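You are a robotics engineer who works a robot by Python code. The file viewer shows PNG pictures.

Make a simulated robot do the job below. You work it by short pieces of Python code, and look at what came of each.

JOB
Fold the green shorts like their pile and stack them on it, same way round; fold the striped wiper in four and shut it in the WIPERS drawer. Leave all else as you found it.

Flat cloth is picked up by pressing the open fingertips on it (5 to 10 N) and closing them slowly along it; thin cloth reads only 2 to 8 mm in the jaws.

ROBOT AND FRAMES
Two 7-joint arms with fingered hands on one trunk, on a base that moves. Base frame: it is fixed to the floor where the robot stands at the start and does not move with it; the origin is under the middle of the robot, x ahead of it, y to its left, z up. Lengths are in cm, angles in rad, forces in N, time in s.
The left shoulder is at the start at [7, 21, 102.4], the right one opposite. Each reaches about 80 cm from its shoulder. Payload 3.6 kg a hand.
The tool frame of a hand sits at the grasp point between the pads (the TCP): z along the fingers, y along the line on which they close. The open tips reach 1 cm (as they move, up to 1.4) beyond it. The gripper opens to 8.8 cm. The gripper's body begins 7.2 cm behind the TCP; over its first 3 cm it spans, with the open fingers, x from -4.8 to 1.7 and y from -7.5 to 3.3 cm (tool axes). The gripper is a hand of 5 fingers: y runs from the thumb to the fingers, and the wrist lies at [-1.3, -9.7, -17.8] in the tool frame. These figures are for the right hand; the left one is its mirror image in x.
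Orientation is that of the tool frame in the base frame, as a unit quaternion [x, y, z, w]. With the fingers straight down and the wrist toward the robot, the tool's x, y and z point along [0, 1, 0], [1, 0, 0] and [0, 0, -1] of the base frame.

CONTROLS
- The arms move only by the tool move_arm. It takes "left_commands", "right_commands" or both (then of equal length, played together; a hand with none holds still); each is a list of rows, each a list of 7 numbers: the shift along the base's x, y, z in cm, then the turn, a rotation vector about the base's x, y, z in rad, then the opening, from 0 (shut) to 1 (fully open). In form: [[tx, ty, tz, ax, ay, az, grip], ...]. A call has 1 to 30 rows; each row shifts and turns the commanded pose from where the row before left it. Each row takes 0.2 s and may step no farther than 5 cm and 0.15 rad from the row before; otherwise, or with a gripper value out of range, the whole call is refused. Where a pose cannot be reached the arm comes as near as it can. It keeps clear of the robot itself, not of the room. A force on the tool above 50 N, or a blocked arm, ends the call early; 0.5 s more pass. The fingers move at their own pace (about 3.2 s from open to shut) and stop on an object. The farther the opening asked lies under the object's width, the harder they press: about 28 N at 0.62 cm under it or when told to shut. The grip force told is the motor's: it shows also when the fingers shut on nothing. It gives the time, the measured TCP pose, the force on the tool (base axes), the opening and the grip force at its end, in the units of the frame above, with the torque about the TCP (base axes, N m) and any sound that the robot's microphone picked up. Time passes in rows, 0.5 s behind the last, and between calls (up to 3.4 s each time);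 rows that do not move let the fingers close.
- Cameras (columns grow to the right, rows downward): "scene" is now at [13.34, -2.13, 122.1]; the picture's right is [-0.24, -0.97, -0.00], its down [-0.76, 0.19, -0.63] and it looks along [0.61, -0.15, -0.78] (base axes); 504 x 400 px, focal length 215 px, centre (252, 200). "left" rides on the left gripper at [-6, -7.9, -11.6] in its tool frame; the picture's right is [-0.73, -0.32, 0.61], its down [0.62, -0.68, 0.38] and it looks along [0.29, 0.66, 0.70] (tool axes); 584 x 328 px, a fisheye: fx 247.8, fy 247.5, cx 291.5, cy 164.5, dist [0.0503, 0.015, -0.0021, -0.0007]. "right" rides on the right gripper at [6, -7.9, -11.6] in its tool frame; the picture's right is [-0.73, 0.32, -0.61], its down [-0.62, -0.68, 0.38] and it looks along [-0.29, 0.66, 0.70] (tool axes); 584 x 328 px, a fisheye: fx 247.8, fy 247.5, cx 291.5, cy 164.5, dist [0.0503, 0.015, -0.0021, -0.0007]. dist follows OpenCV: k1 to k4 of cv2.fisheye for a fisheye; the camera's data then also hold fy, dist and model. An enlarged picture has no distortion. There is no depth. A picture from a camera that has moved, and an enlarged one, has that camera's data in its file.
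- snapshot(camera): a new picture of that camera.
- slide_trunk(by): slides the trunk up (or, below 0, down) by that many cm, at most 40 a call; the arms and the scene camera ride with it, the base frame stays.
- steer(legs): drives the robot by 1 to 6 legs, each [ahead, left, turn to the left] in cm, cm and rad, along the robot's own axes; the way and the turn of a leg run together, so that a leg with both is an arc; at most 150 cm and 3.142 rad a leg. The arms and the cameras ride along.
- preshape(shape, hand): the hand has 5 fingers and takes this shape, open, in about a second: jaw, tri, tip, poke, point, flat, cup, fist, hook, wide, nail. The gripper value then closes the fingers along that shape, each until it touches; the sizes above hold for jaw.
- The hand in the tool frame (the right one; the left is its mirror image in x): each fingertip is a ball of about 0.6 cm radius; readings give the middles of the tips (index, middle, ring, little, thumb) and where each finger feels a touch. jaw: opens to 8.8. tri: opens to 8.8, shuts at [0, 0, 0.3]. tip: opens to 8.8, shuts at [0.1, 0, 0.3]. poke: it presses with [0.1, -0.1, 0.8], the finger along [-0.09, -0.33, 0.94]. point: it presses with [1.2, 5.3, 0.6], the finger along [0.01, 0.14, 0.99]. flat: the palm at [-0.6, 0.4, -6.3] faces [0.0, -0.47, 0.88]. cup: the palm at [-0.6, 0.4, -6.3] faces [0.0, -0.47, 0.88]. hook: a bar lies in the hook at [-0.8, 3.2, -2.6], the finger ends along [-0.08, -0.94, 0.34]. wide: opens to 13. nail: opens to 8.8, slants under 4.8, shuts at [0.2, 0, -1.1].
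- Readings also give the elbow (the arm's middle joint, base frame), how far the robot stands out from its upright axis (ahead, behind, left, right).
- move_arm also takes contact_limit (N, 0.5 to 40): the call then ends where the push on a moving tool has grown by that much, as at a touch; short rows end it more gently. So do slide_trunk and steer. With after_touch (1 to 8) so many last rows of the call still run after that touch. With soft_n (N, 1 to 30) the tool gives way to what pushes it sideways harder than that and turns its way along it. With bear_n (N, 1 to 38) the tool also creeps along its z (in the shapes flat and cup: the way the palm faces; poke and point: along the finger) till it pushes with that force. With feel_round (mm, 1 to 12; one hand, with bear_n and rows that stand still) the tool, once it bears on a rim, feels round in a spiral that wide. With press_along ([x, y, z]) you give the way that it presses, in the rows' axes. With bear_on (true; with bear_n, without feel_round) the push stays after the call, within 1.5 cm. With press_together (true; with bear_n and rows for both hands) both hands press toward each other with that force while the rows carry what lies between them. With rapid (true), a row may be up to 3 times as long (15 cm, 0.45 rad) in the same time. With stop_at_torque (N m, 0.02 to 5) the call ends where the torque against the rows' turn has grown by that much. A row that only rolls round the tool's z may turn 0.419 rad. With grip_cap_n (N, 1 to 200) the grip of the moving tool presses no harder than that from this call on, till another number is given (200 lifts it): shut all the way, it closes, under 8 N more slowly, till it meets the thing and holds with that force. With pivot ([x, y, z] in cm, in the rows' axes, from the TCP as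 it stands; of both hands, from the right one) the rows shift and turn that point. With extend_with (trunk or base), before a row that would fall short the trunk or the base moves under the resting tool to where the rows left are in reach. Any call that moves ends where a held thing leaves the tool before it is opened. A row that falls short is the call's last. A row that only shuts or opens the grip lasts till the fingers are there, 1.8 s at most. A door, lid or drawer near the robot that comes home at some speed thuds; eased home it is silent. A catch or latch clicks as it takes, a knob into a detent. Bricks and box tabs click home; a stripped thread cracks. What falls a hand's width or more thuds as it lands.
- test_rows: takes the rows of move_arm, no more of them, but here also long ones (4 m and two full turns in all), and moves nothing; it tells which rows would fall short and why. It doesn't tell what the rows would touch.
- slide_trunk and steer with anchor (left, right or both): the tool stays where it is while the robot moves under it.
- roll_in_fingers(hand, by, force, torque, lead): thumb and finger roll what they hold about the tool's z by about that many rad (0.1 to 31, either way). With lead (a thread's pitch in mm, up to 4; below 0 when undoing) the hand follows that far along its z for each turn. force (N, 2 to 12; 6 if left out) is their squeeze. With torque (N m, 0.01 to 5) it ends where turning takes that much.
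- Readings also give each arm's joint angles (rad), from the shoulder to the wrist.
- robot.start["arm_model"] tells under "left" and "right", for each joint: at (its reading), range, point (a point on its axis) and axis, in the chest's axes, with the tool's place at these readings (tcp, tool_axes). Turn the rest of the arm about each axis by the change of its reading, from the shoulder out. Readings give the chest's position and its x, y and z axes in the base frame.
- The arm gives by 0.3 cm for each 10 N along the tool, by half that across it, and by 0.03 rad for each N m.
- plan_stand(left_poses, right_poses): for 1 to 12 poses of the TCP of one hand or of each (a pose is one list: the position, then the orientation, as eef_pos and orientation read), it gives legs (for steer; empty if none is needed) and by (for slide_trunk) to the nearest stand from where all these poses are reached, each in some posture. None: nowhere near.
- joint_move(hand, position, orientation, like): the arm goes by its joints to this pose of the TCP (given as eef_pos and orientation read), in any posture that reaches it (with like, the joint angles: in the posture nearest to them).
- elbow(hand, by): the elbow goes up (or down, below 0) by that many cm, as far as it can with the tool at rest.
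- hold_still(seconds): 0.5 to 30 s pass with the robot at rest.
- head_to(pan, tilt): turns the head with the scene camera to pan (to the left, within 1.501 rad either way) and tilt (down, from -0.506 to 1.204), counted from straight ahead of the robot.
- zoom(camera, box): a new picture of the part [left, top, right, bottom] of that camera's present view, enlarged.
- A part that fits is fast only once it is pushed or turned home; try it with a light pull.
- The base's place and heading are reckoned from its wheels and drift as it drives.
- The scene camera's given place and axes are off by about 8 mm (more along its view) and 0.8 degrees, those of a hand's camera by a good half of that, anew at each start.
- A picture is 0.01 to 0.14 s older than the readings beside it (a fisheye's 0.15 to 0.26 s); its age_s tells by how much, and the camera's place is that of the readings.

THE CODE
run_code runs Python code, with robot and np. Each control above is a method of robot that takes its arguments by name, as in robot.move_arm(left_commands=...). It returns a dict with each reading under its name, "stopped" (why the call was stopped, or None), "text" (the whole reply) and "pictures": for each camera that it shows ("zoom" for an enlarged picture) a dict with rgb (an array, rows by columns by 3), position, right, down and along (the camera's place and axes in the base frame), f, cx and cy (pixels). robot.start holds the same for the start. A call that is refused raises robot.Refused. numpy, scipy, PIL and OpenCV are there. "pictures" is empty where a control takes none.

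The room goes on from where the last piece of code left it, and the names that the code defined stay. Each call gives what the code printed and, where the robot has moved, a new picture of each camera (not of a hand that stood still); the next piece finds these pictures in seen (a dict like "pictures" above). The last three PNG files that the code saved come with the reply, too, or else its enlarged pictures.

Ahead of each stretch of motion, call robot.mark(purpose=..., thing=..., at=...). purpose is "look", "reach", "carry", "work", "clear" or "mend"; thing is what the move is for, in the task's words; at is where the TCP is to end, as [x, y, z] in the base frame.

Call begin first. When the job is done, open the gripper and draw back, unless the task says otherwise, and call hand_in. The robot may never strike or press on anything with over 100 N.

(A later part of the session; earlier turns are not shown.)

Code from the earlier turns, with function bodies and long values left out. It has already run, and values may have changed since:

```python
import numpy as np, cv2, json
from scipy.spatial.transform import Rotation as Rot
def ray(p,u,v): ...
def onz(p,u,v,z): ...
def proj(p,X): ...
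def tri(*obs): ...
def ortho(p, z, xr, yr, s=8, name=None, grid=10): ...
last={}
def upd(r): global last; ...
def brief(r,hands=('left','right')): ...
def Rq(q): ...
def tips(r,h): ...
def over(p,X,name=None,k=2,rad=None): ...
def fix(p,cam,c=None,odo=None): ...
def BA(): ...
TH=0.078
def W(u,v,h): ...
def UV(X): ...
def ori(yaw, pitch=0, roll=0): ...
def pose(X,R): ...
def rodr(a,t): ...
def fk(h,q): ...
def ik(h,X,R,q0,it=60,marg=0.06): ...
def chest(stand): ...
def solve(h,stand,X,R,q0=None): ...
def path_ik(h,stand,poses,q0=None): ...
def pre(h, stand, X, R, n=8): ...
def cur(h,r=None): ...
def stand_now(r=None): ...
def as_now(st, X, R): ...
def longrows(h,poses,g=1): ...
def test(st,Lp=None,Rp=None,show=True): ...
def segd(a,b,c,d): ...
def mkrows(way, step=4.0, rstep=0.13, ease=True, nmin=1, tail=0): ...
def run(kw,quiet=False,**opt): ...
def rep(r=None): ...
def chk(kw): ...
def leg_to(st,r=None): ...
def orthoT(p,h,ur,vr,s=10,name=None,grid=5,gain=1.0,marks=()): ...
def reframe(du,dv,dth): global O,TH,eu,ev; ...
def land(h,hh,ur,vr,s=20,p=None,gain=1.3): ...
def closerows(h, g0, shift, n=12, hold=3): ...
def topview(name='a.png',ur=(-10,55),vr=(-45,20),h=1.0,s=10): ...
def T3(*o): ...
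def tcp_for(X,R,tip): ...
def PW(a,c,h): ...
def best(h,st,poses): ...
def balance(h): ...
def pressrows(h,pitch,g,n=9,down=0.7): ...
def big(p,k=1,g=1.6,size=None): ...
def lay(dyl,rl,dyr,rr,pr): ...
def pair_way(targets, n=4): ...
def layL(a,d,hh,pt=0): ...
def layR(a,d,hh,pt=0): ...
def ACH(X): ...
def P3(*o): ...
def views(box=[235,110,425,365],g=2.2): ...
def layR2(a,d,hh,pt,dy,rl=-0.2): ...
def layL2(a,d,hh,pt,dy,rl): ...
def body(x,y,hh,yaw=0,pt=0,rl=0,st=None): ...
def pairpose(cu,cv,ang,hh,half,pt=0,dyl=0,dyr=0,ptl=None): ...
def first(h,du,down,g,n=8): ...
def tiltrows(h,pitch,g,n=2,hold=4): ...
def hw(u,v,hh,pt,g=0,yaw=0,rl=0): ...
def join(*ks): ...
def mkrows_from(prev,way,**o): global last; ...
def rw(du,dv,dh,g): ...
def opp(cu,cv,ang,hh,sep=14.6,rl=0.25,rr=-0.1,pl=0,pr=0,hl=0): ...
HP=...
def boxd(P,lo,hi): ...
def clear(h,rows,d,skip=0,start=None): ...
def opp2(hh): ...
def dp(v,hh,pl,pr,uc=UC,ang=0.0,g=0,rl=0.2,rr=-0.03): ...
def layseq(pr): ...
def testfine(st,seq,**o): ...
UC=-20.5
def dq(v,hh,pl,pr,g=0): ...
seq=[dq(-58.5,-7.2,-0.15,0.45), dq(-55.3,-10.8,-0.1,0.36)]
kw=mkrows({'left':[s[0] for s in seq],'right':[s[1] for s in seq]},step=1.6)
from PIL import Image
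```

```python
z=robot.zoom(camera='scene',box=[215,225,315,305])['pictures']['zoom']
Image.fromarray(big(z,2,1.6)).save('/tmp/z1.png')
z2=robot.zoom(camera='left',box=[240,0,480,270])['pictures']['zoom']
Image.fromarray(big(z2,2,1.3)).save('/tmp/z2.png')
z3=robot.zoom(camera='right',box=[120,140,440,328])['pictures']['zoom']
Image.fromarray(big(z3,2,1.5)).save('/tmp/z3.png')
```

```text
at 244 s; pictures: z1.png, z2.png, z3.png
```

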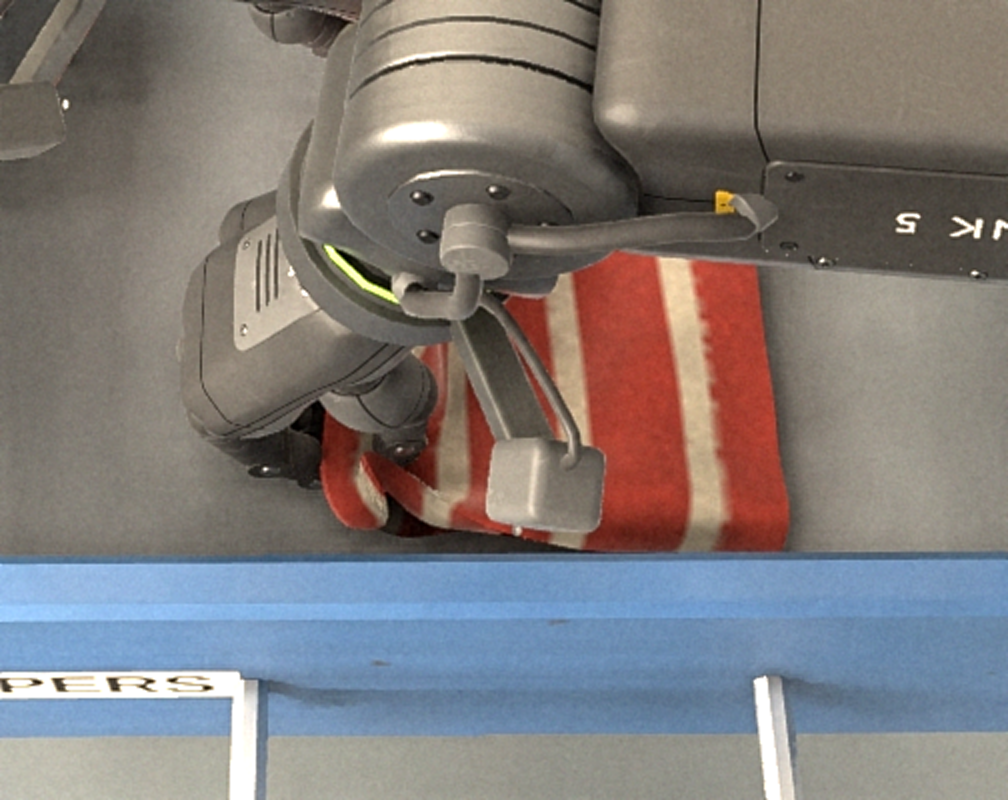

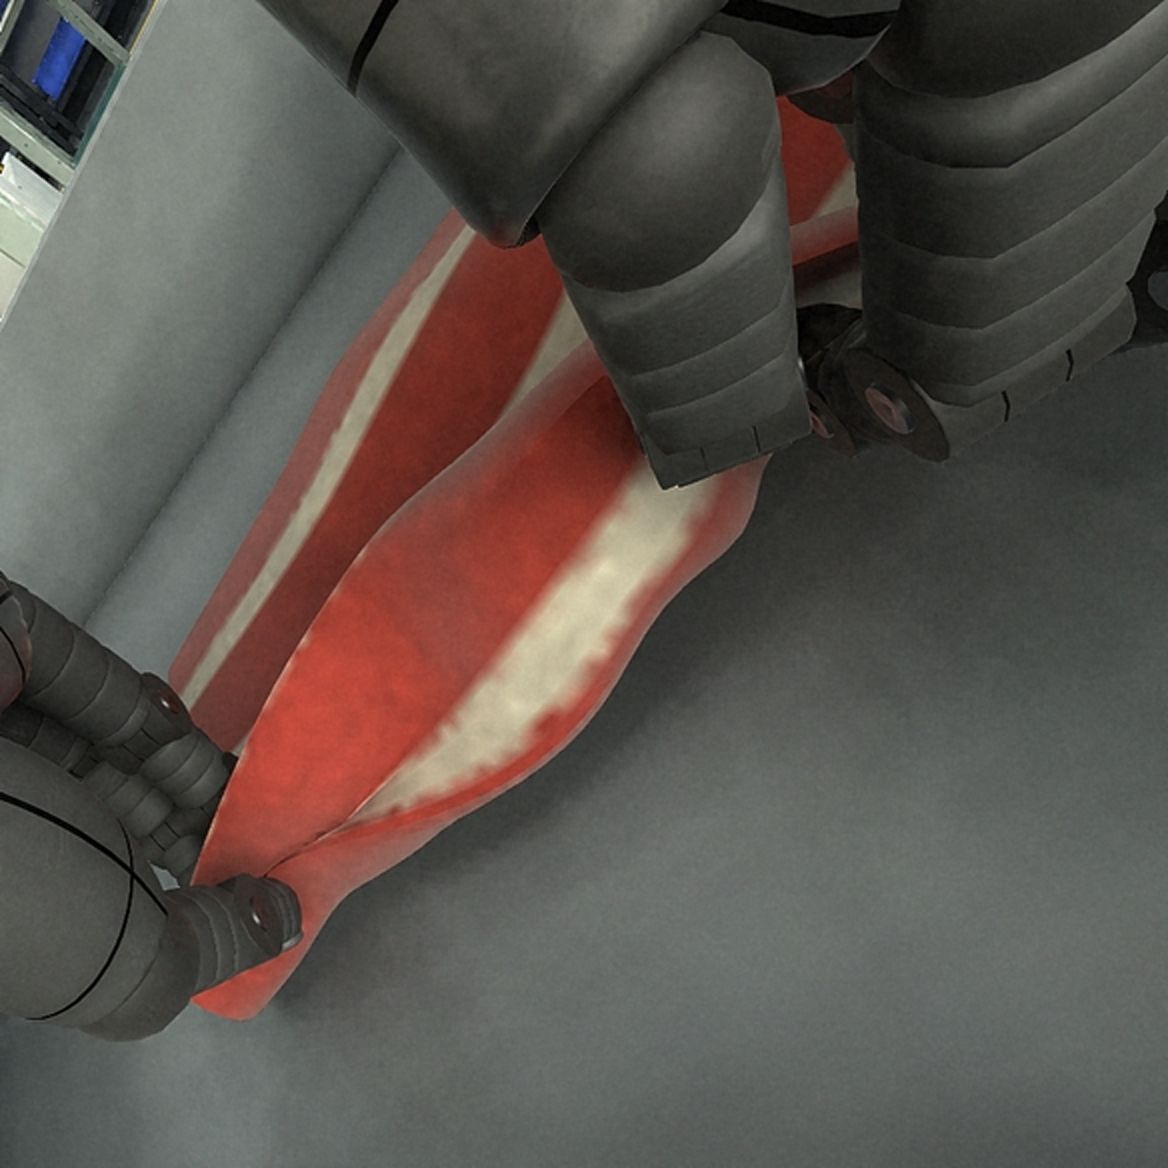

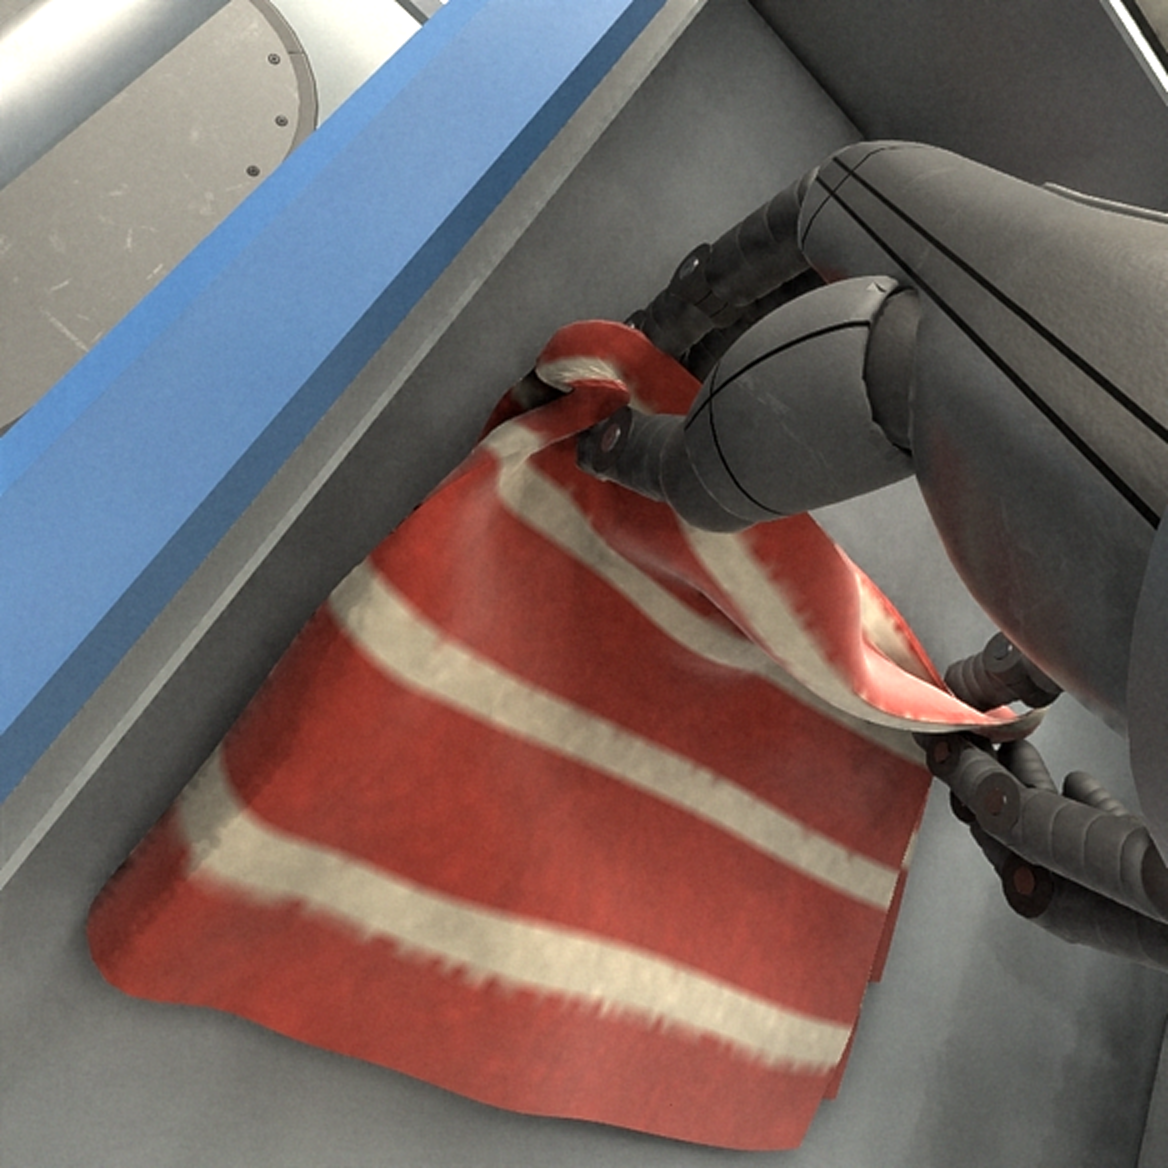

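```python
G=0.44
seq=[dq(-52.5,-10.9,-0.05,0.24,G), dq(-49.8,-10.8,0.0,0.12,G)]
kw=mkrows({'left':[s[0] for s in seq],'right':[s[1] for s in seq]},step=0.9,rstep=0.06)
for h in ('left','right'):
    rows=kw[h+'_commands']
    for r_ in rows: r_[6]=G
    kw[h+'_commands']=[[0,0,0,0,0,0,G]]+rows
ok=chk(kw)
print(clear('left',kw['left_commands'],27.5), clear('right',kw['right_commands'],27.5))
```

```text
9 rows: every row is in reach
[2.3 2.3 2.3 2.3 2.3 2.3 2.2 2.1 2.1] [3.5 3.5 3.5 3.5 3.5 3.4 3.3 3.  2.6]
at 244 s; pictures: scene
```

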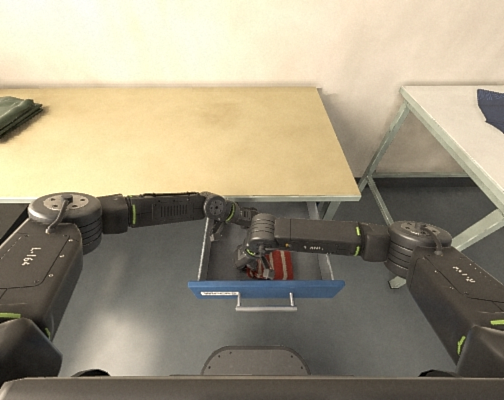

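```python
robot.mark(purpose='work',thing='striped wiper',at=[float(x) for x in seq[-1][1][0]])
r=run(kw)
z=robot.zoom(camera='scene',box=[205,225,305,305])['pictures']['zoom']
Image.fromarray(big(z,2,1.6)).save('/tmp/z1.png')
z2=robot.zoom(camera='left',box=[200,0,480,280])['pictures']['zoom']
Image.fromarray(big(z2,2,1.3)).save('/tmp/z2.png')
z3=robot.zoom(camera='right',box=[120,140,440,328])['pictures']['zoom']
Image.fromarray(big(z3,2,1.5)).save('/tmp/z3.png')
```

```text
t 246.7 stopped None stand [-64.52 -56.29   0.   112.61]
   left uvh [-13.69 -49.83 -10.83] F [-1.0, 0.3, 0.4] open 3.81 gf 0.1 elbow [-32. -21.  22.]
   right uvh [-27.32 -49.81 -10.84] F [-0.3, -0.6, -0.3] open 3.78 gf 0.0 elbow [-35. -85.  12.]
    left joints allow a turn about the tool's z of [2.443, 0.0]
    right joints allow a turn about the tool's z of [0.349, -1.222]
at 247 s; pictures: scene, right, left, z1.png, z2.png, z3.png
```

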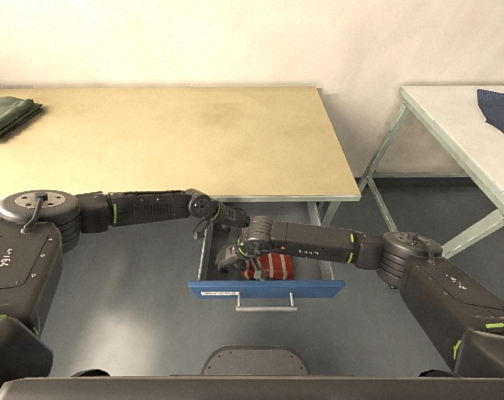

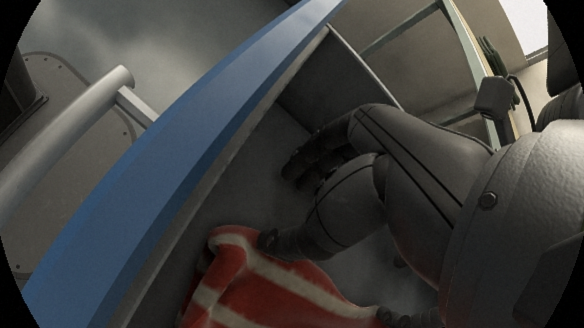

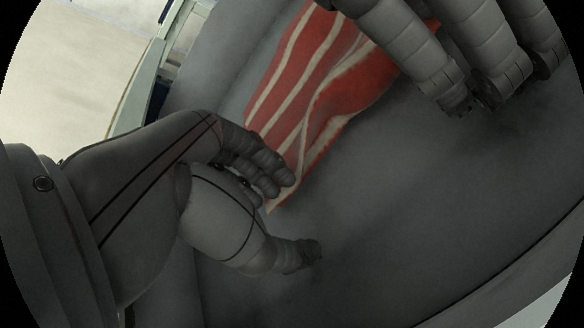

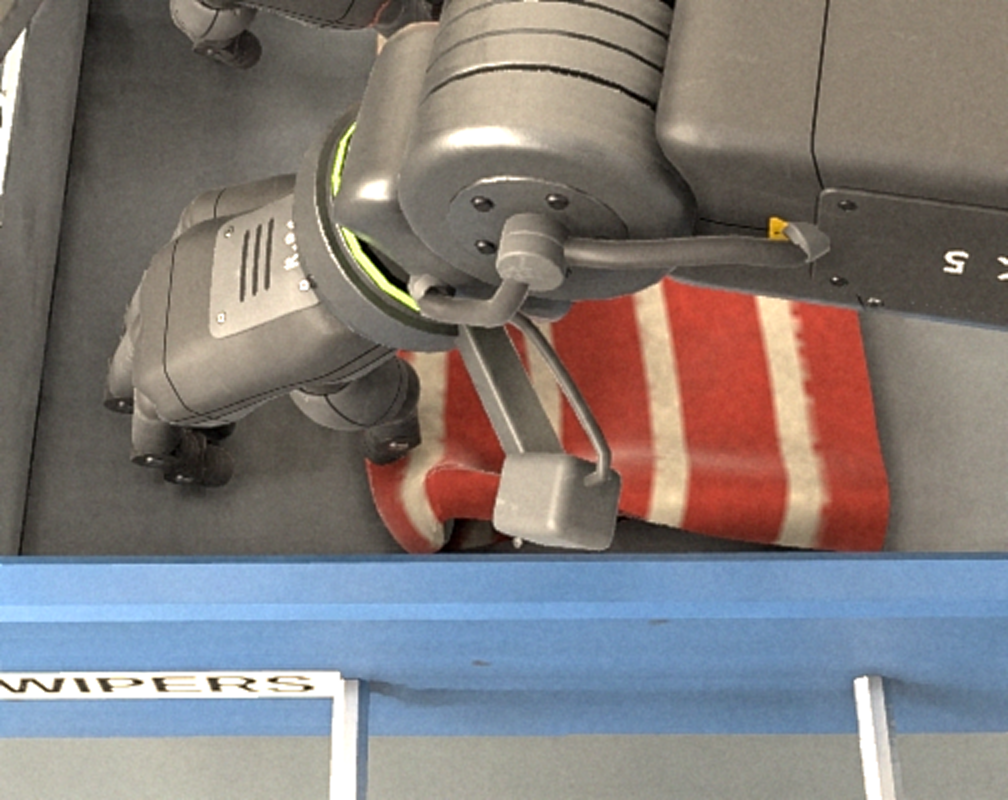

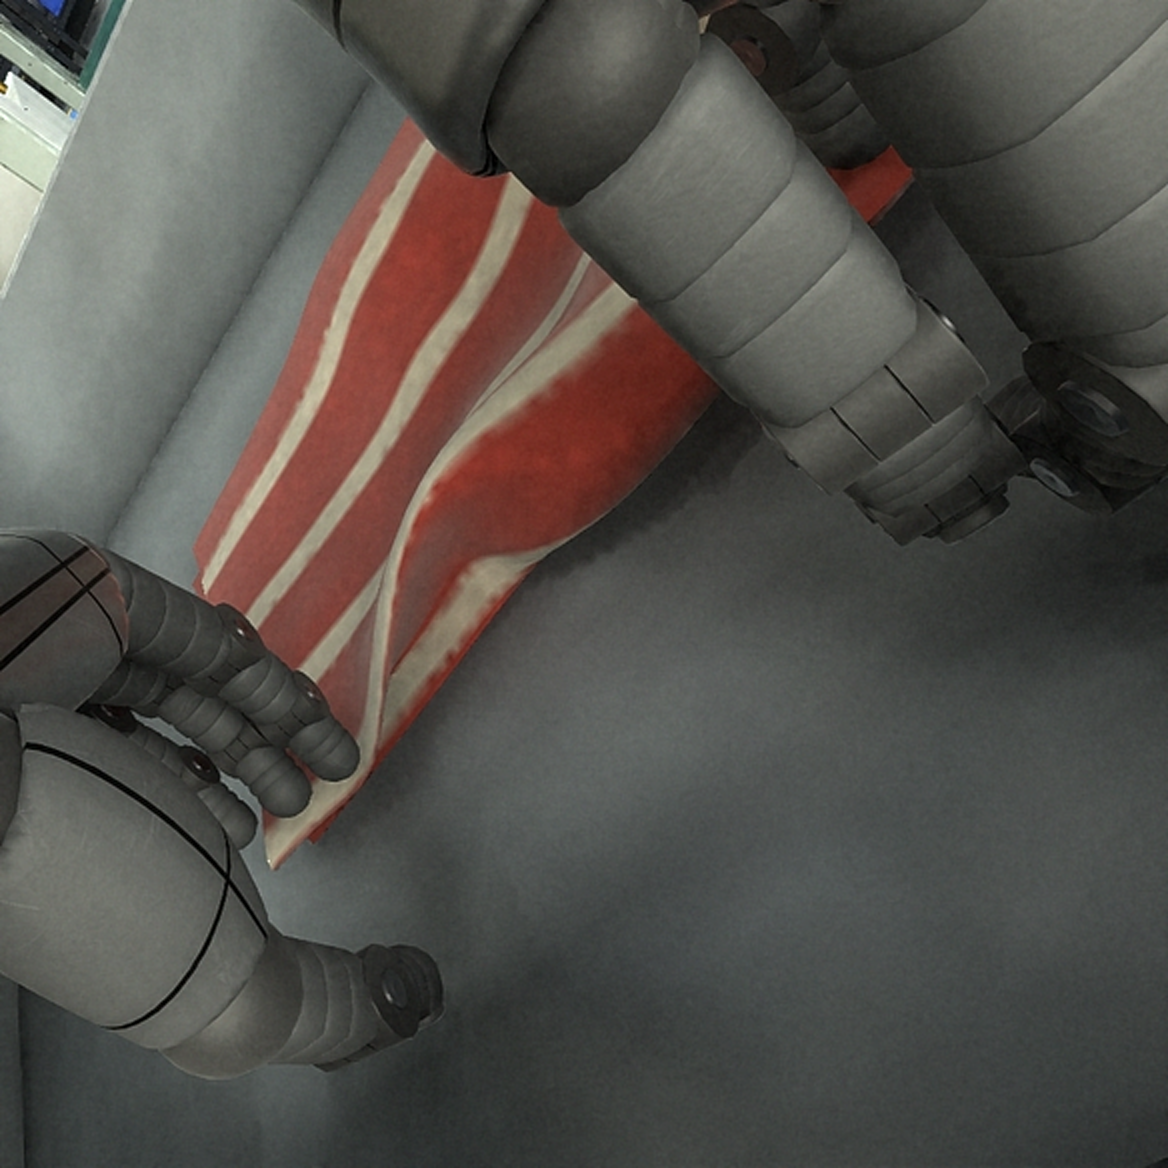

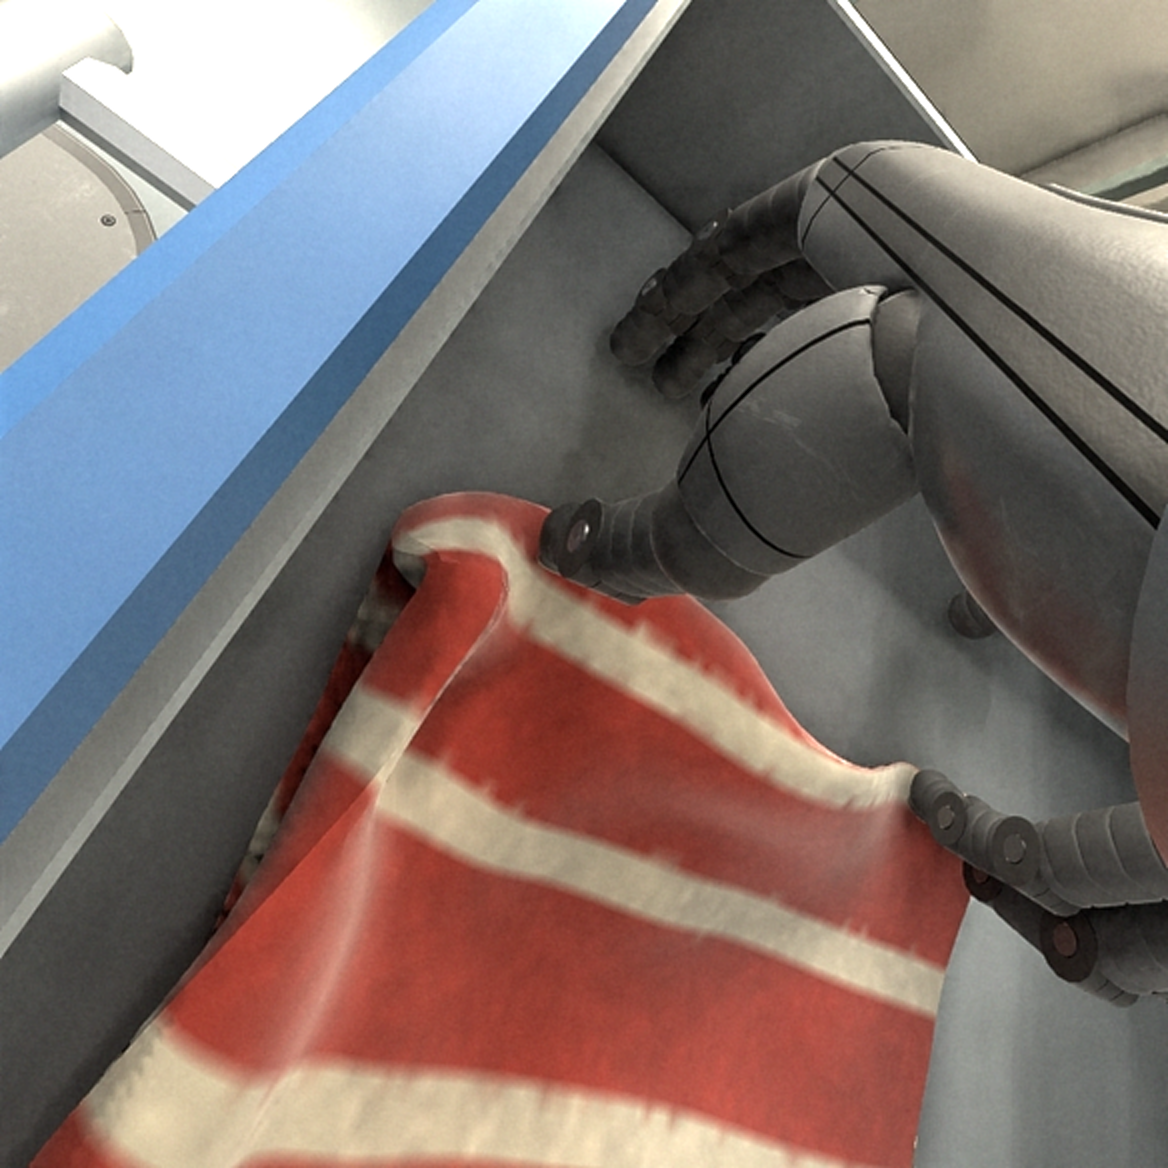

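```python
print(HP['right'].shape); print(np.round(HP['right'],1).tolist()[:80])
print(UV(robot.start['left_eef_pos']) , robot.start['left_eef_pos'], robot.start['left_orientation'], robot.start['right_eef_pos'], robot.start['right_orientation'])
print({k:last[k] for k in last if 'joint' in k})
```

```text
(14, 3)
[[0.5, 2.2, 1.0], [-0.9, 2.2, 1.0], [-2.3, 2.2, 0.7], [-3.9, 2.2, -0.6], [0.0, -2.4, 1.0], [-4.8, 3.0, -3.0], [-4.8, 3.3, -7.2], [-1.0, 5.2, -2.5], [1.7, 3.3, -7.2], [0.0, -5.7, -8.0], [-4.8, -7.5, -9.0], [6.0, -7.9, -9.8], [7.8, -7.9, -11.6], [6.0, -9.7, -11.6]]
[ -7.99937559 -29.30259123   1.58082066] [57.17, 2.39, 83.23] [0.706, 0.708, -0.001, -0.002] [44.32, -34.75, 93.21] [0.707, 0.707, 0.0, -0.001]
{'left_joint angles': [1.26, 0.588, -1.899, 1.482, 1.775, -0.45, -0.984], 'right_joint angles': [0.88, 0.353, -1.506, 1.726, -2.149, 0.976, 2.913], "left joints allow a turn about the tool's z of": [2.443, 0.0], "right joints allow a turn about the tool's z of": [0.349, -1.222]}
at 247 s; pictures: none, as the robot has not moved
```

```python
def barclear(h,rows,d,start=None):
    X,R=start or cur(h);out=[]
    for r_ in rows:
        X=X+np.array(r_[:3]);R=Rot.from_rotvec(r_[3:6])*R
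        P=np.array([UV(p) for p in X+R.apply(HP[h])])
        out.append(boxd(P,(-11.9-d,-67,-9.7),(-7.2-d,-50.8,-8.5)))
    return np.round(out,1)
PI=np.pi
Lw=[hw(-14.0,-49.8,-6.5,0.0,0.44,-PI/2,0.2),hw(-15.0,-47.5,1.0,0.0,0.44,-PI/2+0.1,0.2),hw(-19,-38,8,-0.1,0.5,-1.0,0.1),hw(-23,-29,11,-0.2,0.6,-0.55,0.0),hw(-25,-25,11,-0.25,0.7,-0.3,0.0)]
Rw=[hw(-27.3,-49.9,-6.5,0.12,0.44,PI/2,-0.03),hw(-28.5,-51,0.0,0.1,0.4,PI/2-0.15,0.0),hw(-36,-55.5,1.5,-0.15,0.25,0.9,0.15),hw(-42.5,-58.8,-3.5,-0.4,0.1,0.35,0.3),hw(-43.3,-59.8,-10.3,-0.5,0.0,0.1,0.33)]
kw=mkrows({'left':Lw,'right':Rw},step=3.2,rstep=0.13)
ok=chk(kw)
print(clear('left',kw['left_commands'],27.5));print(clear('right',kw['right_commands'],27.5));print(barclear('right',kw['right_commands'],27.5))
```

```text
17 rows: right hand would fall short: row 5, 6, 7, 8, 9, 10 (row 5: joint 6, 7 at its end (1 is at the shoulder); short by 1.1 cm and 0.07 rad; another posture of the arm reaches the last pose; with extend_with the robot looks for a place from which the rows are in reach)
[ 2.4  1.8  2.1  2.9  4.3  5.9  7.4  8.9 10.3 11.5 12.7 13.8 14.8 15.6 16.4 17.2 17.6]
[2.7 2.7 4.4 4.5 4.3 3.6 3.3 3.5 4.  4.  3.6 3.3 3.6 4.1 4.5 4.6 4.8]
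[7.4 7.6 8.3 9.4 9.6 9.1 8.7 8.7 8.7 8.5 7.8 7.1 6.5 4.9 2.9 1.  1.3]
at 247 s; pictures: scene
```

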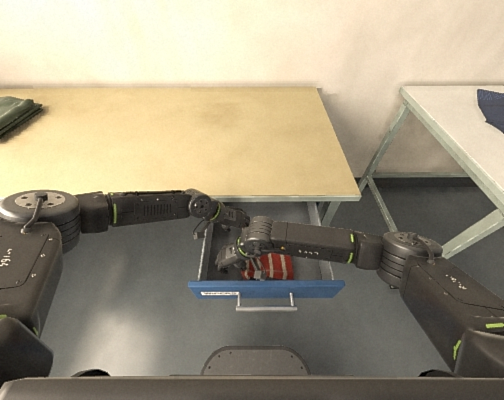

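```python
def tryR(Rw,Lw=Lw,show=True):
    kw=mkrows({'left':Lw,'right':Rw},step=3.2,rstep=0.13)
    ok=chk(kw)
    if show: print(clear('right',kw['right_commands'],27.5));print(barclear('right',kw['right_commands'],27.5))
    return kw,ok
V=[]
V.append([hw(-27.3,-49.9,-6.5,0.25,0.44,PI/2-0.1,-0.03),hw(-28.0,-51,0.0,0.25,0.4,PI/2-0.45,0.05),hw(-36,-55.5,1.0,0.0,0.25,0.6,0.2),hw(-42.8,-58.8,-3.5,-0.35,0.1,0.25,0.3),hw(-43.5,-59.8,-10.3,-0.5,0.0,0.1,0.33)])
V.append([hw(-27.3,-49.9,-6.5,0.3,0.44,PI/2-0.15,0.0),hw(-28.0,-51,0.0,0.3,0.4,PI/2-0.55,0.15),hw(-36,-55.5,1.0,0.0,0.25,0.5,0.3),hw(-42.8,-58.8,-3.5,-0.35,0.1,0.2,0.35),hw(-43.5,-59.8,-10.3,-0.5,0.0,0.1,0.33)])
for Rw in V: tryR(Rw)
```

```text
16 rows: right hand would fall short: row 3, 4, 5, 6, 7, 8, 9, 10, 13, 14, 15, 16 (row 3: joint 6, 7 at its end (1 is at the shoulder); short by 2.3 cm and 0.105 rad; another posture of the arm reaches the last pose; with extend_with the robot looks for a place from which the rows are in reach)
[2.6 2.7 4.  4.5 4.5 3.8 3.3 3.2 3.1 3.1 2.8 3.6 4.6 4.6 4.8 5. ]
[7.3 7.4 8.2 9.4 9.8 9.3 8.8 8.6 8.5 8.3 7.5 6.6 5.  3.1 1.2 1.5]
17 rows: right hand would fall short: row 3, 4, 5, 6, 7, 8, 9, 10, 11, 13, 14, 15, 16, 17 (row 3: joint 6, 7 at its end (1 is at the shoulder); short by 1.8 cm and 0.087 rad; another posture of the arm reaches the last pose; with extend_with the robot looks for a place from which the rows are in reach)
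[2.6 2.7 3.  4.3 4.3 4.4 3.9 3.4 3.4 3.  3.  2.7 3.4 4.7 4.6 4.8 5. ]
[7.3 7.2 7.5 8.4 9.4 9.8 9.4 8.9 8.6 8.5 8.3 7.7 6.5 5.  3.1 1.2 1.5]
at 247 s; pictures: scene
```

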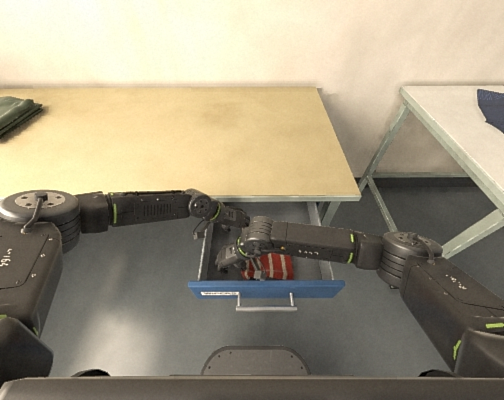

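```python
am=robot.start['arm_model']['right']
print(am if not isinstance(am,dict) else {k:v for k,v in am.items()})
import types
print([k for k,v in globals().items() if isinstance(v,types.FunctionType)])
print([k for k in last])
```

```text
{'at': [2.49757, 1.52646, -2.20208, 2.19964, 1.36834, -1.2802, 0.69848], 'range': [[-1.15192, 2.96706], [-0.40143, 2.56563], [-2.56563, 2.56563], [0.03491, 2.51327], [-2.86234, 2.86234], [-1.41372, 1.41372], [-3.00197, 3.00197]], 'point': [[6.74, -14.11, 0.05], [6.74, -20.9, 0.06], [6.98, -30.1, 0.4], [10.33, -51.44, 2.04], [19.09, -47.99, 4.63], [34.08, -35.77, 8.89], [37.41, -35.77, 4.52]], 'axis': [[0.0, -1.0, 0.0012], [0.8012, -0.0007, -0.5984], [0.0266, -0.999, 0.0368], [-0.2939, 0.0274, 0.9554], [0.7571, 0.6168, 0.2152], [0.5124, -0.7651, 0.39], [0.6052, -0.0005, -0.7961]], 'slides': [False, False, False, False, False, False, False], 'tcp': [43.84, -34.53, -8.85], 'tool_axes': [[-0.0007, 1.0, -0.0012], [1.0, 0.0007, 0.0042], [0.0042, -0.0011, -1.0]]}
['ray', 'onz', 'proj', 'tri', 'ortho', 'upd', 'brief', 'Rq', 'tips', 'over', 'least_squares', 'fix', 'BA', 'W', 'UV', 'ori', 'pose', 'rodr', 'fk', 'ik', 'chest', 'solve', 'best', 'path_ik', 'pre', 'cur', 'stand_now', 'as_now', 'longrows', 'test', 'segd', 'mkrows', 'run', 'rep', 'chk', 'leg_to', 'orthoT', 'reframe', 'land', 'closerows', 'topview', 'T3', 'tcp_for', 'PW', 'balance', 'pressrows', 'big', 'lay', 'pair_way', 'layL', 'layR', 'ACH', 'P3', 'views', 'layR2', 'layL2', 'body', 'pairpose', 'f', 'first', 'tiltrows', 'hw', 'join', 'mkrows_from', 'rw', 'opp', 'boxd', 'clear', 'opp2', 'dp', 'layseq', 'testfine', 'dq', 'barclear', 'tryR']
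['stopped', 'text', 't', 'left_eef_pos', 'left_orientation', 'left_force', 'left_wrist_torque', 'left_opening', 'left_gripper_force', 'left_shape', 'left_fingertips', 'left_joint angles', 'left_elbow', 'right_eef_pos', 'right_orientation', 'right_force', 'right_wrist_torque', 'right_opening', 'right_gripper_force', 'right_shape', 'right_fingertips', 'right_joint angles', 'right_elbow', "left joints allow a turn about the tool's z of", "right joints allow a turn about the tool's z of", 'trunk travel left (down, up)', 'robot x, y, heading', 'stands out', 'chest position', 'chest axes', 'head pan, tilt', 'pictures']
at 247 s; pictures: none, as the robot has not moved
```

```python
st=stand_now();q0=np.array(last['right_joint angles'])
def poses_of(h,rows,start=None):
    X,R=start or cur(h);out=[]
    for r_ in rows:
        X=X+np.array(r_[:3]);R=Rot.from_rotvec(r_[3:6])*R;out.append((X,R))
    return out
Rw0=[hw(-27.3,-49.9,-6.5,0.12,0.44,PI/2,-0.03),hw(-28.5,-51,0.0,0.1,0.4,PI/2-0.15,0.0),hw(-36,-55.5,1.5,-0.15,0.25,0.9,0.15),hw(-42.5,-58.8,-3.5,-0.4,0.1,0.35,0.3),hw(-43.3,-59.8,-10.3,-0.5,0.0,0.1,0.33)]
kw=mkrows({'left':Lw,'right':Rw0},step=3.2,rstep=0.13)
for (q,e,J),(X,R) in zip(path_ik('right',st,poses_of('right',kw['right_commands']),q0),poses_of('right',kw['right_commands'])):
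    print(UV(X).round(1),q.round(2),round(e,2),J[1].round(0))
print()
for pt in (-0.3,0,0.3):
  for rl in (-0.3,-0.15,0,0.15):
    for yaw in (PI/2,1.2,0.8):
        q,e,J=solve('right',st,W(-28,-52,0),ori(TH+yaw,pt,rl),q0)
        print(pt,rl,round(yaw,2),q.round(2),round(e,2))
```

```text
[-27.3 -49.8  -9.3] [ 0.9   0.36 -1.49  1.75 -2.12  1.    2.92] 0.0 [-34. -85.  13.]
[-27.3 -49.9  -6.3] [ 0.88  0.37 -1.4   1.82 -2.13  1.11  2.92] 0.0 [-35. -86.  13.]
[-27.6 -50.2  -3.3] [ 0.74  0.34 -1.17  1.9  -2.21  1.31  2.92] 0.0 [-37. -85.  10.]
[-28.1 -50.7  -0.7] [ 0.72  0.38 -1.11  1.96 -2.16  1.31  2.92] 1.54 [-37. -86.  10.]
[-28.9 -51.3   0.2] [ 0.62  0.4  -1.01  2.03 -2.19  1.31  2.92] 2.53 [-39. -87.   8.]
[-30.1 -52.1   0.7] [ 0.42  0.41 -0.86  2.14 -2.29  1.31  2.92] 3.18 [-44. -87.   5.]
[-31.8 -53.1   1.1] [ 0.19  0.39 -0.71  2.26 -2.41  1.31  2.92] 3.47 [-50. -87.   3.]
[-33.6 -54.2   1.4] [-0.03  0.34 -0.6   2.38 -2.54  1.31  2.92] 3.31 [-56. -86.   2.]
[-35.4 -55.1   1.5] [-0.12  0.28 -0.53  2.38 -2.55  1.31  2.92] 3.51 [-59. -84.   1.]
[-36.9 -56.    1.4] [-0.21  0.22 -0.47  2.38 -2.58  1.31  2.92] 4.43 [-61. -83.   1.]
[-38.5 -56.7   0.8] [-0.32  0.22 -0.43  2.38 -2.58  1.19  2.92] 5.68 [-65. -83.   2.]
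[-40.1 -57.4  -0.2] [-0.54  0.37 -0.44  2.38 -2.58  0.74  2.92] 6.04 [-70. -87.   5.]
[-41.5 -58.1  -1.6] [-0.72  0.42 -0.41  2.38 -2.58  0.47  2.92] 5.34 [-74. -89.   8.]
[-42.4 -58.7  -3.2] [-0.97  0.14 -0.37  2.38 -2.63  0.36  2.64] 3.21 [-81. -81.  12.]
[-42.9 -59.2  -5.3] [-1.07  0.05 -0.34  2.42 -2.69  0.37  2.64] 0.0 [-83. -78.  14.]
[-43.2 -59.6  -8.5] [-1.06  0.08 -0.36  2.27 -2.64  0.12  2.63] 0.0 [-83. -79.  14.]
[-43.3 -59.8 -10.3] [-1.03  0.09 -0.37  2.18 -2.62  0.    2.64] 0.0 [-83. -79.  13.]

-0.3 -0.3 1.57 [ 0.68  0.68 -1.25  2.18 -2.35  0.72  2.88] 0.0
-0.3 -0.3 1.2 [-0.03  0.2  -0.61  2.28 -2.75  1.16  2.6 ] 0.84
-0.3 -0.3 0.8 [ 0.35  0.65 -0.82  2.11 -2.15  0.78  2.91] 12.72
-0.3 -0.15 1.57 [ 0.84  0.68 -1.35  2.11 -2.08  0.66  2.84] 0.0
-0.3 -0.15 1.2 [ 0.2   0.4  -0.79  2.25 -2.63  1.09  2.93] 0.0
-0.3 -0.15 0.8 [ 0.11  0.43 -0.6   2.19 -2.37  0.99  2.91] 8.36
-0.3 0 1.57 [ 0.86  0.66 -1.33  2.01 -1.79  0.72  2.69] 0.0
-0.3 0 1.2 [ 0.27  0.43 -0.77  2.19 -2.41  1.08  2.94] 0.0
-0.3 0 0.8 [-0.06  0.15 -0.52  2.26 -2.71  1.19  2.91] 2.71
-0.3 0.15 1.57 [ 0.87  0.62 -1.3   1.91 -1.55  0.8   2.56] 0.0
-0.3 0.15 1.2 [ 0.31  0.44 -0.76  2.11 -2.19  1.08  2.91] 0.0
-0.3 0.15 0.8 [-0.1   0.03 -0.48  2.26 -2.76  1.28  2.91] 0.0
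0 -0.3 1.57 [ 0.71  0.49 -1.2   2.17 -2.41  1.19  2.9 ] 0.0
0 -0.3 1.2 [ 0.33  0.34 -0.9   2.22 -2.73  1.34  2.91] 2.41
0 -0.3 0.8 [ 0.51  0.52 -0.84  2.04 -2.15  1.17  2.91] 13.16
0 -0.15 1.57 [ 0.81  0.5  -1.23  2.1  -2.2   1.15  2.93] 0.0
0 -0.15 1.2 [ 0.47  0.56 -1.    2.13 -2.38  0.98  2.91] 5.93
0 -0.15 0.8 [ 0.09  0.23 -0.6   2.2  -2.67  1.29  2.91] 7.04
0 0 1.57 [ 0.93  0.51 -1.31  2.   -1.98  1.09  2.93] 0.0
0 0 1.2 [ 0.61  0.57 -1.06  2.03 -2.1   0.98  2.91] 5.54
0 0 0.8 [ 0.23  0.48 -0.7   2.07 -2.24  0.98  2.91] 9.99
0 0.15 1.57 [ 0.99  0.5  -1.34  1.9  -1.77  1.07  2.88] 0.0
0 0.15 1.2 [ 0.4   0.35 -0.76  2.02 -2.22  1.33  2.91] 2.78
0 0.15 0.8 [ 0.25  0.49 -0.69  2.02 -2.11  0.98  2.91] 9.28
0.3 -0.3 1.57 [ 1.32  0.44 -1.71  1.99 -1.98  0.98  2.91] 4.7
0.3 -0.3 1.2 [ 1.03  0.55 -1.46  1.97 -2.08  0.98  2.91] 9.96
0.3 -0.3 0.8 [ 0.68  0.59 -1.11  1.97 -2.15  0.98  2.91] 15.31
0.3 -0.15 1.57 [ 1.39  0.39 -1.75  1.89 -1.77  0.98  2.91] 3.96
0.3 -0.15 1.2 [ 1.1   0.52 -1.49  1.89 -1.89  0.98  2.91] 9.3
0.3 -0.15 0.8 [ 0.63  0.58 -1.06  1.93 -2.07  0.98  2.91] 14.63
0.3 0 1.57 [ 1.11  0.37 -1.44  1.85 -1.87  1.26  2.91] 2.48
0.3 0 1.2 [ 1.15  0.49 -1.54  1.8  -1.72  0.98  2.91] 8.48
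0.3 0 0.8 [ 0.56  0.56 -0.99  1.9  -2.01  0.98  2.91] 13.97
0.3 0.15 1.57 [ 1.89  0.09 -2.31  1.82 -1.07  0.49  2.93] 0.03
0.3 0.15 1.2 [ 1.5   0.36 -1.92  1.66 -1.21  0.82  2.91] 6.57
0.3 0.15 0.8 [ 0.67  0.56 -1.07  1.8  -1.81  0.98  2.91] 13.2
at 247 s; pictures: none, as the robot has not moved
```

```python
qL=np.array(last['left_joint angles'])
Lw1=[hw(-14.0,-49.8,-6.5,0.0,0.44,-PI/2,0.2),hw(-15.0,-48.5,0.5,-0.05,0.44,-PI/2+0.1,0.15),hw(-19,-46,3.5,-0.15,0.4,-1.25,0.05),hw(-24,-45,4,-0.22,0.33,-1.05,0.0)]
Rw1=[hw(-27.3,-49.9,-6.5,0.08,0.44,PI/2,-0.03),hw(-27.5,-53,0.5,-0.08,0.44,PI/2-0.03,0.0),hw(-28,-67,7,-0.3,0.6,1.45,0.05),hw(-29,-81,9,-0.45,0.8,1.35,0.05)]
kw1=mkrows({'left':Lw1,'right':Rw1},step=3.4,rstep=0.13)
ok=chk(kw1)
print(clear('left',kw1['left_commands'],27.5));print(clear('right',kw1['right_commands'],27.5))
for h,q in (('left',qL),('right',q0)):
    P=poses_of(h,kw1[h+'_commands'])
    for (q_,e,J),(X,R) in list(zip(path_ik(h,st,P,q),P))[1::2]: print(h,UV(X).round(1),q_.round(2),round(e,2),J[1].round(0),J[2].round(0))
for yaw,rl in ((-0.5,0.0),(-0.35,-0.2),(-0.5,0.2),(-0.2,-0.33),(-0.35,0.2)):
    Lw2=[hw(-34,-49,2.5,-0.35,0.2,-0.8,rl/2),hw(-42.5,-54,-3,-0.5,0.05,yaw-0.1,rl),hw(-43.2,-56.5,-10.5,-0.55,0,yaw,rl),hw(-13,-56.5,-10.5,-0.55,0,yaw,rl)]
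    k=mkrows({'left':Lw1+Lw2},step=4.2,rstep=0.14)
    print(yaw,rl,len(k['left_commands']));chk(k)
    P=poses_of('left',k['left_commands'])
    for (q_,e,J),(X,R) in list(zip(path_ik('left',st,P,qL),P))[8::3]: print('   ',UV(X).round(1),q_.round(2),round(e,2),J[1].round(0),J[2].round(0))
```

```text
14 rows: every row is in reach
[2.4 1.8 2.3 3.1 4.1 5.1 6.1 6.9 7.  7.1 7.1 7.2 7.2 7.2]
[ 2.7  2.9  4.9  5.4  6.4  7.3  8.3  9.1  9.7 10.1 10.5 10.8 11.1 11.6]
left [-14.  -49.8  -6. ] [ 1.37  0.63 -1.91  1.59  1.75 -0.49 -0.87] 0.0 [-32. -19.  25.] [-16. -40.  12.]
left [-14.9 -48.6   0.1] [ 1.5   0.74 -1.91  1.75  1.76 -0.54 -0.7 ] 0.0 [-33. -16.  28.] [-17. -38.  17.]
left [-16.2 -47.5   2.1] [ 1.54  0.83 -1.92  1.85  1.73 -0.51 -0.58] 0.0 [-35. -14.  29.] [-19. -37.  19.]
left [-18.  -46.4   3.2] [ 1.57  0.91 -1.95  1.95  1.66 -0.46 -0.42] 0.0 [-37. -12.  30.] [-21. -35.  20.]
left [-19.9 -45.7   3.7] [ 1.59  0.99 -1.99  2.06  1.5  -0.41 -0.2 ] 0.0 [-39. -11.  30.] [-24. -34.  20.]
left [-22.2 -45.2   3.9] [ 1.57  1.07 -1.98  2.18  1.23 -0.39  0.09] 0.0 [-41.  -9.  30.] [-27. -33.  19.]
left [-24. -45.   4.] [ 1.49  1.14 -1.93  2.27  1.02 -0.42  0.31] 0.0 [-43.  -8.  29.] [-30. -33.  19.]
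right [-27.3 -49.9  -6.1] [ 0.93  0.4  -1.45  1.84 -2.09  1.01  2.93] 0.0 [-34. -87.  14.] [-27. -58.  12.]
right [-27.5 -52.6  -0. ] [ 0.95  0.57 -1.35  2.02 -1.95  0.97  2.92] 0.0 [-35. -91.  16.] [-27. -63.  17.]
right [-27.6 -57.2   3.5] [ 0.94  0.77 -1.26  2.14 -1.79  0.9   2.84] 0.0 [-38. -97.  18.] [-27. -70.  20.]
right [-27.8 -63.6   6.1] [ 0.88  1.03 -1.15  2.21 -1.5   0.81  2.6 ] 0.0 [ -43. -102.   21.] [-27. -77.  21.]
right [-28.2 -69.8   7.6] [ 0.78  1.27 -1.05  2.21 -1.16  0.76  2.27] 0.0 [ -49. -106.   24.] [-28. -85.  21.]
right [-28.6 -76.1   8.7] [ 0.65  1.48 -0.96  2.16 -0.77  0.76  1.88] 0.0 [ -53. -108.   28.] [-29. -92.  21.]
right [-29. -81.   9.] [ 0.59  1.61 -0.97  2.07 -0.49  0.83  1.57] 0.0 [ -56. -108.   31.] [-31. -97.  21.]
-0.5 0.0 31
Traceback (most recent call last):
  File "code123", line 13, in <module>
    print(yaw,rl,len(k['left_commands']));chk(k)
                                          ~~~^^^
  File "code17", line 38, in chk
    t=robot.test_rows(**kw)['text'];t='\n'.join(l for l in t.split('\n') if 'fingertips at' not in l and 'pictures' not in l);print(len(list(kw.values())[0]),'rows:',t);return 'every row is in reach' in t
      ~~~~~~~~~~~~~~~^^^^^^
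Refused: the rows must be a list of 1 to 30 entries
at 247 s; pictures: scene
```

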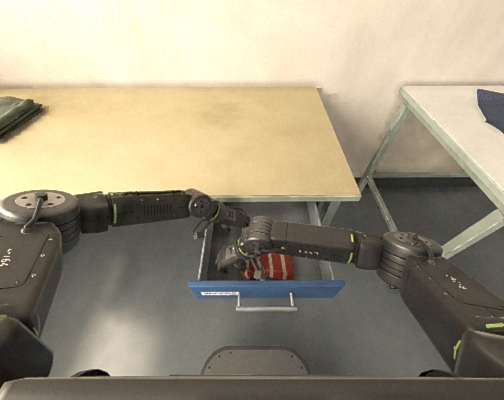

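```python
for yaw,rl in ((-0.5,0.0),(-0.35,-0.2),(-0.7,0.0),(-0.2,-0.33),(-0.5,-0.33)):
    Lw2=[hw(-34,-49,2.5,-0.35,0.2,-0.85,rl/2),hw(-42.5,-54,-3,-0.5,0.05,yaw-0.1,rl),hw(-43.2,-56.5,-10.5,-0.55,0,yaw,rl),hw(-13,-56.5,-10.5,-0.55,0,yaw,rl)]
    k=mkrows({'left':Lw1+Lw2},step=4.8,rstep=0.148,ease=False)
    print(yaw,rl,len(k['left_commands']))
    if len(k['left_commands'])<=30: chk(k)
    P=poses_of('left',k['left_commands'])
    for (q_,e,J),(X,R) in list(zip(path_ik('left',st,P,qL),P))[8::3]: print('   ',UV(X).round(1),q_.round(2),round(e,2),J[1].round(0),J[2].round(0))
```

```text
-0.5 0.0 32
    [-22.3 -45.2   3.9] [ 1.58  1.08 -2.    2.18  1.21 -0.39  0.12] 0.0 [-41.  -9.  30.] [-27. -33.  19.]
    [-29.5 -46.7   3.4] [ 1.46  1.16 -2.06  2.39  0.37 -0.39  0.92] 2.1 [-44.  -8.  28.] [-35. -33.  17.]
    [-37.  -50.4   1.5] [ 1.28  0.91 -2.44  2.39 -0.93 -0.86  1.97] 6.24 [-39. -12.  23.] [-44. -36.   7.]
    [-42.5 -54.1  -3.1] [ 0.51  0.73 -2.06  2.39 -1.04 -1.35  1.52] 2.14 [-47. -17.   9.] [-57. -44.   5.]
    [-43.2 -56.5 -10.5] [ 0.35  0.62 -1.97  2.15 -1.1  -1.35  1.6 ] 0.0 [-50. -20.   6.] [-58. -47.  -0.]
    [-40.6 -56.6 -10.5] [ 0.4   0.62 -1.93  2.15 -1.03 -1.31  1.61] 0.0 [-48. -19.   6.] [-55. -47.  -0.]
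    [-33.4 -56.8 -10.5] [ 0.54  0.63 -1.84  2.09 -0.87 -1.18  1.63] 0.0 [-45. -19.   8.] [-48. -47.  -0.]
    [-22.3 -56.7 -10.5] [ 0.72  0.6  -1.74  1.9  -0.66 -0.96  1.68] 0.0 [-40. -20.  10.] [-37. -47.  -0.]
-0.35 -0.2 32
    [-22.7 -45.1   4. ] [ 1.57  1.09 -2.    2.2   1.16 -0.39  0.17] 0.0 [-41.  -9.  30.] [-28. -33.  19.]
    [-30.2 -47.    3.3] [ 1.41  1.18 -2.03  2.4   0.41 -0.35  0.9 ] 1.85 [-44.  -8.  27.] [-35. -33.  16.]
    [-37.3 -50.6   1.3] [ 1.23  1.01 -2.33  2.4  -0.93 -0.69  2.04] 5.45 [-41. -10.  23.] [-44. -35.   8.]
    [-42.4 -53.8  -2.7] [ 0.66  0.74 -2.2   2.4  -1.05 -1.35  1.8 ] 2.38 [-44. -16.  11.] [-56. -42.   5.]
    [-43.2 -56.5 -10.5] [ 0.4   0.63 -2.02  2.15 -1.11 -1.35  1.83] 0.0 [-49. -19.   6.] [-58. -46.  -1.]
    [-40.8 -56.6 -10.5] [ 0.45  0.63 -1.99  2.14 -1.05 -1.31  1.84] 0.0 [-47. -19.   7.] [-55. -46.  -1.]
    [-33.7 -56.8 -10.5] [ 0.58  0.64 -1.9   2.09 -0.9  -1.18  1.87] 0.0 [-44. -19.   9.] [-48. -46.  -1.]
    [-22.5 -56.7 -10.5] [ 0.76  0.61 -1.8   1.89 -0.7  -0.95  1.93] 0.0 [-40. -20.  11.] [-37. -46.  -1.]
-0.7 0.0 32
    [-22.3 -45.2   3.9] [ 1.58  1.08 -2.    2.18  1.21 -0.39  0.12] 0.0 [-41.  -9.  30.] [-27. -33.  19.]
    [-29.5 -46.7   3.4] [ 1.46  1.16 -2.06  2.39  0.37 -0.39  0.92] 2.1 [-44.  -8.  28.] [-35. -33.  17.]
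    [-37.  -50.4   1.5] [ 1.29  0.98 -2.38  2.39 -0.91 -0.71  1.94] 5.87 [-40. -11.  24.] [-43. -35.   8.]
    [-42.5 -54.1  -3.1] [ 0.97  0.63 -2.47  2.39 -1.   -1.35  1.76] 2.51 [-38. -18.  15.] [-54. -41.   5.]
    [-43.2 -56.5 -10.5] [ 0.7   0.58 -2.29  2.18 -1.01 -1.35  1.74] 0.0 [-42. -20.   9.] [-56. -44.  -0.]
    [-40.6 -56.6 -10.5] [ 0.75  0.59 -2.26  2.17 -0.96 -1.29  1.76] 0.0 [-41. -20.  10.] [-53. -44.  -0.]
    [-33.4 -56.8 -10.5] [ 0.89  0.6  -2.19  2.1  -0.84 -1.13  1.84] 0.0 [-38. -20.  13.] [-46. -44.  -0.]
    [-22.3 -56.7 -10.5] [ 1.05  0.58 -2.1   1.88 -0.73 -0.86  1.97] 0.0 [-35. -20.  16.] [-35. -44.  -0.]
-0.2 -0.33 34
    [-22.4 -45.2   3.9] [ 1.58  1.08 -2.    2.19  1.2  -0.39  0.13] 0.0 [-41.  -9.  30.] [-27. -33.  19.]
    [-29.9 -46.8   3.4] [ 1.45  1.18 -2.05  2.37  0.54 -0.31  0.8 ] 1.71 [-44.  -8.  28.] [-34. -33.  16.]
    [-36.3 -50.1   1.8] [ 1.09  1.14 -2.04  2.37 -0.73 -0.37  1.91] 5.11 [-45.  -8.  23.] [-40. -34.   9.]
    [-40.9 -52.4  -0.6] [ 1.01  0.71 -2.5   2.37 -1.09 -1.35  2.14] 4.75 [-38. -17.  16.] [-53. -39.   4.]
    [-42.8 -55.1  -5.7] [ 0.47  0.73 -2.04  2.35 -1.07 -1.35  1.86] 0.0 [-48. -17.   8.] [-57. -44.   4.]
    [-42.9 -56.5 -10.5] [ 0.34  0.63 -1.95  2.12 -1.16 -1.35  1.96] 0.0 [-50. -19.   6.] [-58. -46.  -2.]
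    [-38.7 -56.7 -10.5] [ 0.41  0.64 -1.9   2.11 -1.06 -1.28  1.97] 0.0 [-48. -19.   7.] [-54. -47.  -2.]
    [-30.2 -56.8 -10.5] [ 0.57  0.64 -1.8   2.02 -0.88 -1.12  2.  ] 0.0 [-44. -19.   8.] [-45. -47.  -2.]
    [-17.9 -56.6 -10.5] [ 0.75  0.58 -1.7   1.77 -0.7  -0.86  2.07] 0.0 [-39. -21.  11.] [-33. -46.  -2.]
-0.5 -0.33 32
    [-22.3 -45.2   3.9] [ 1.58  1.08 -2.    2.18  1.21 -0.39  0.12] 0.0 [-41.  -9.  30.] [-27. -33.  19.]
    [-29.5 -46.7   3.4] [ 1.23  1.23 -1.8   2.45  0.54 -0.45  0.74] 0.0 [-46.  -7.  26.] [-36. -33.  17.]
    [-37.  -50.4   1.5] [ 1.04  1.15 -2.    2.45 -0.57 -0.43  1.71] 3.22 [-46.  -8.  22.] [-42. -35.  10.]
    [-42.5 -54.1  -3.1] [ 0.9   0.85 -2.32  2.45 -1.01 -1.05  1.97] 0.5 [-42. -13.  16.] [-52. -39.   6.]
    [-43.2 -56.5 -10.5] [ 0.69  0.66 -2.26  2.15 -1.12 -1.19  2.08] 0.0 [-43. -18.  10.] [-55. -42.  -2.]
    [-40.6 -56.6 -10.5] [ 0.74  0.67 -2.23  2.14 -1.07 -1.14  2.1 ] 0.0 [-42. -18.  11.] [-52. -42.  -2.]
    [-33.4 -56.8 -10.5] [ 0.87  0.67 -2.16  2.06 -0.97 -0.99  2.19] 0.0 [-39. -18.  13.] [-45. -43.  -2.]
    [-22.3 -56.7 -10.5] [ 1.02  0.62 -2.07  1.83 -0.9  -0.74  2.36] 0.0 [-36. -19.  16.] [-34. -43.  -2.]
at 247 s; pictures: none, as the robot has not moved
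```

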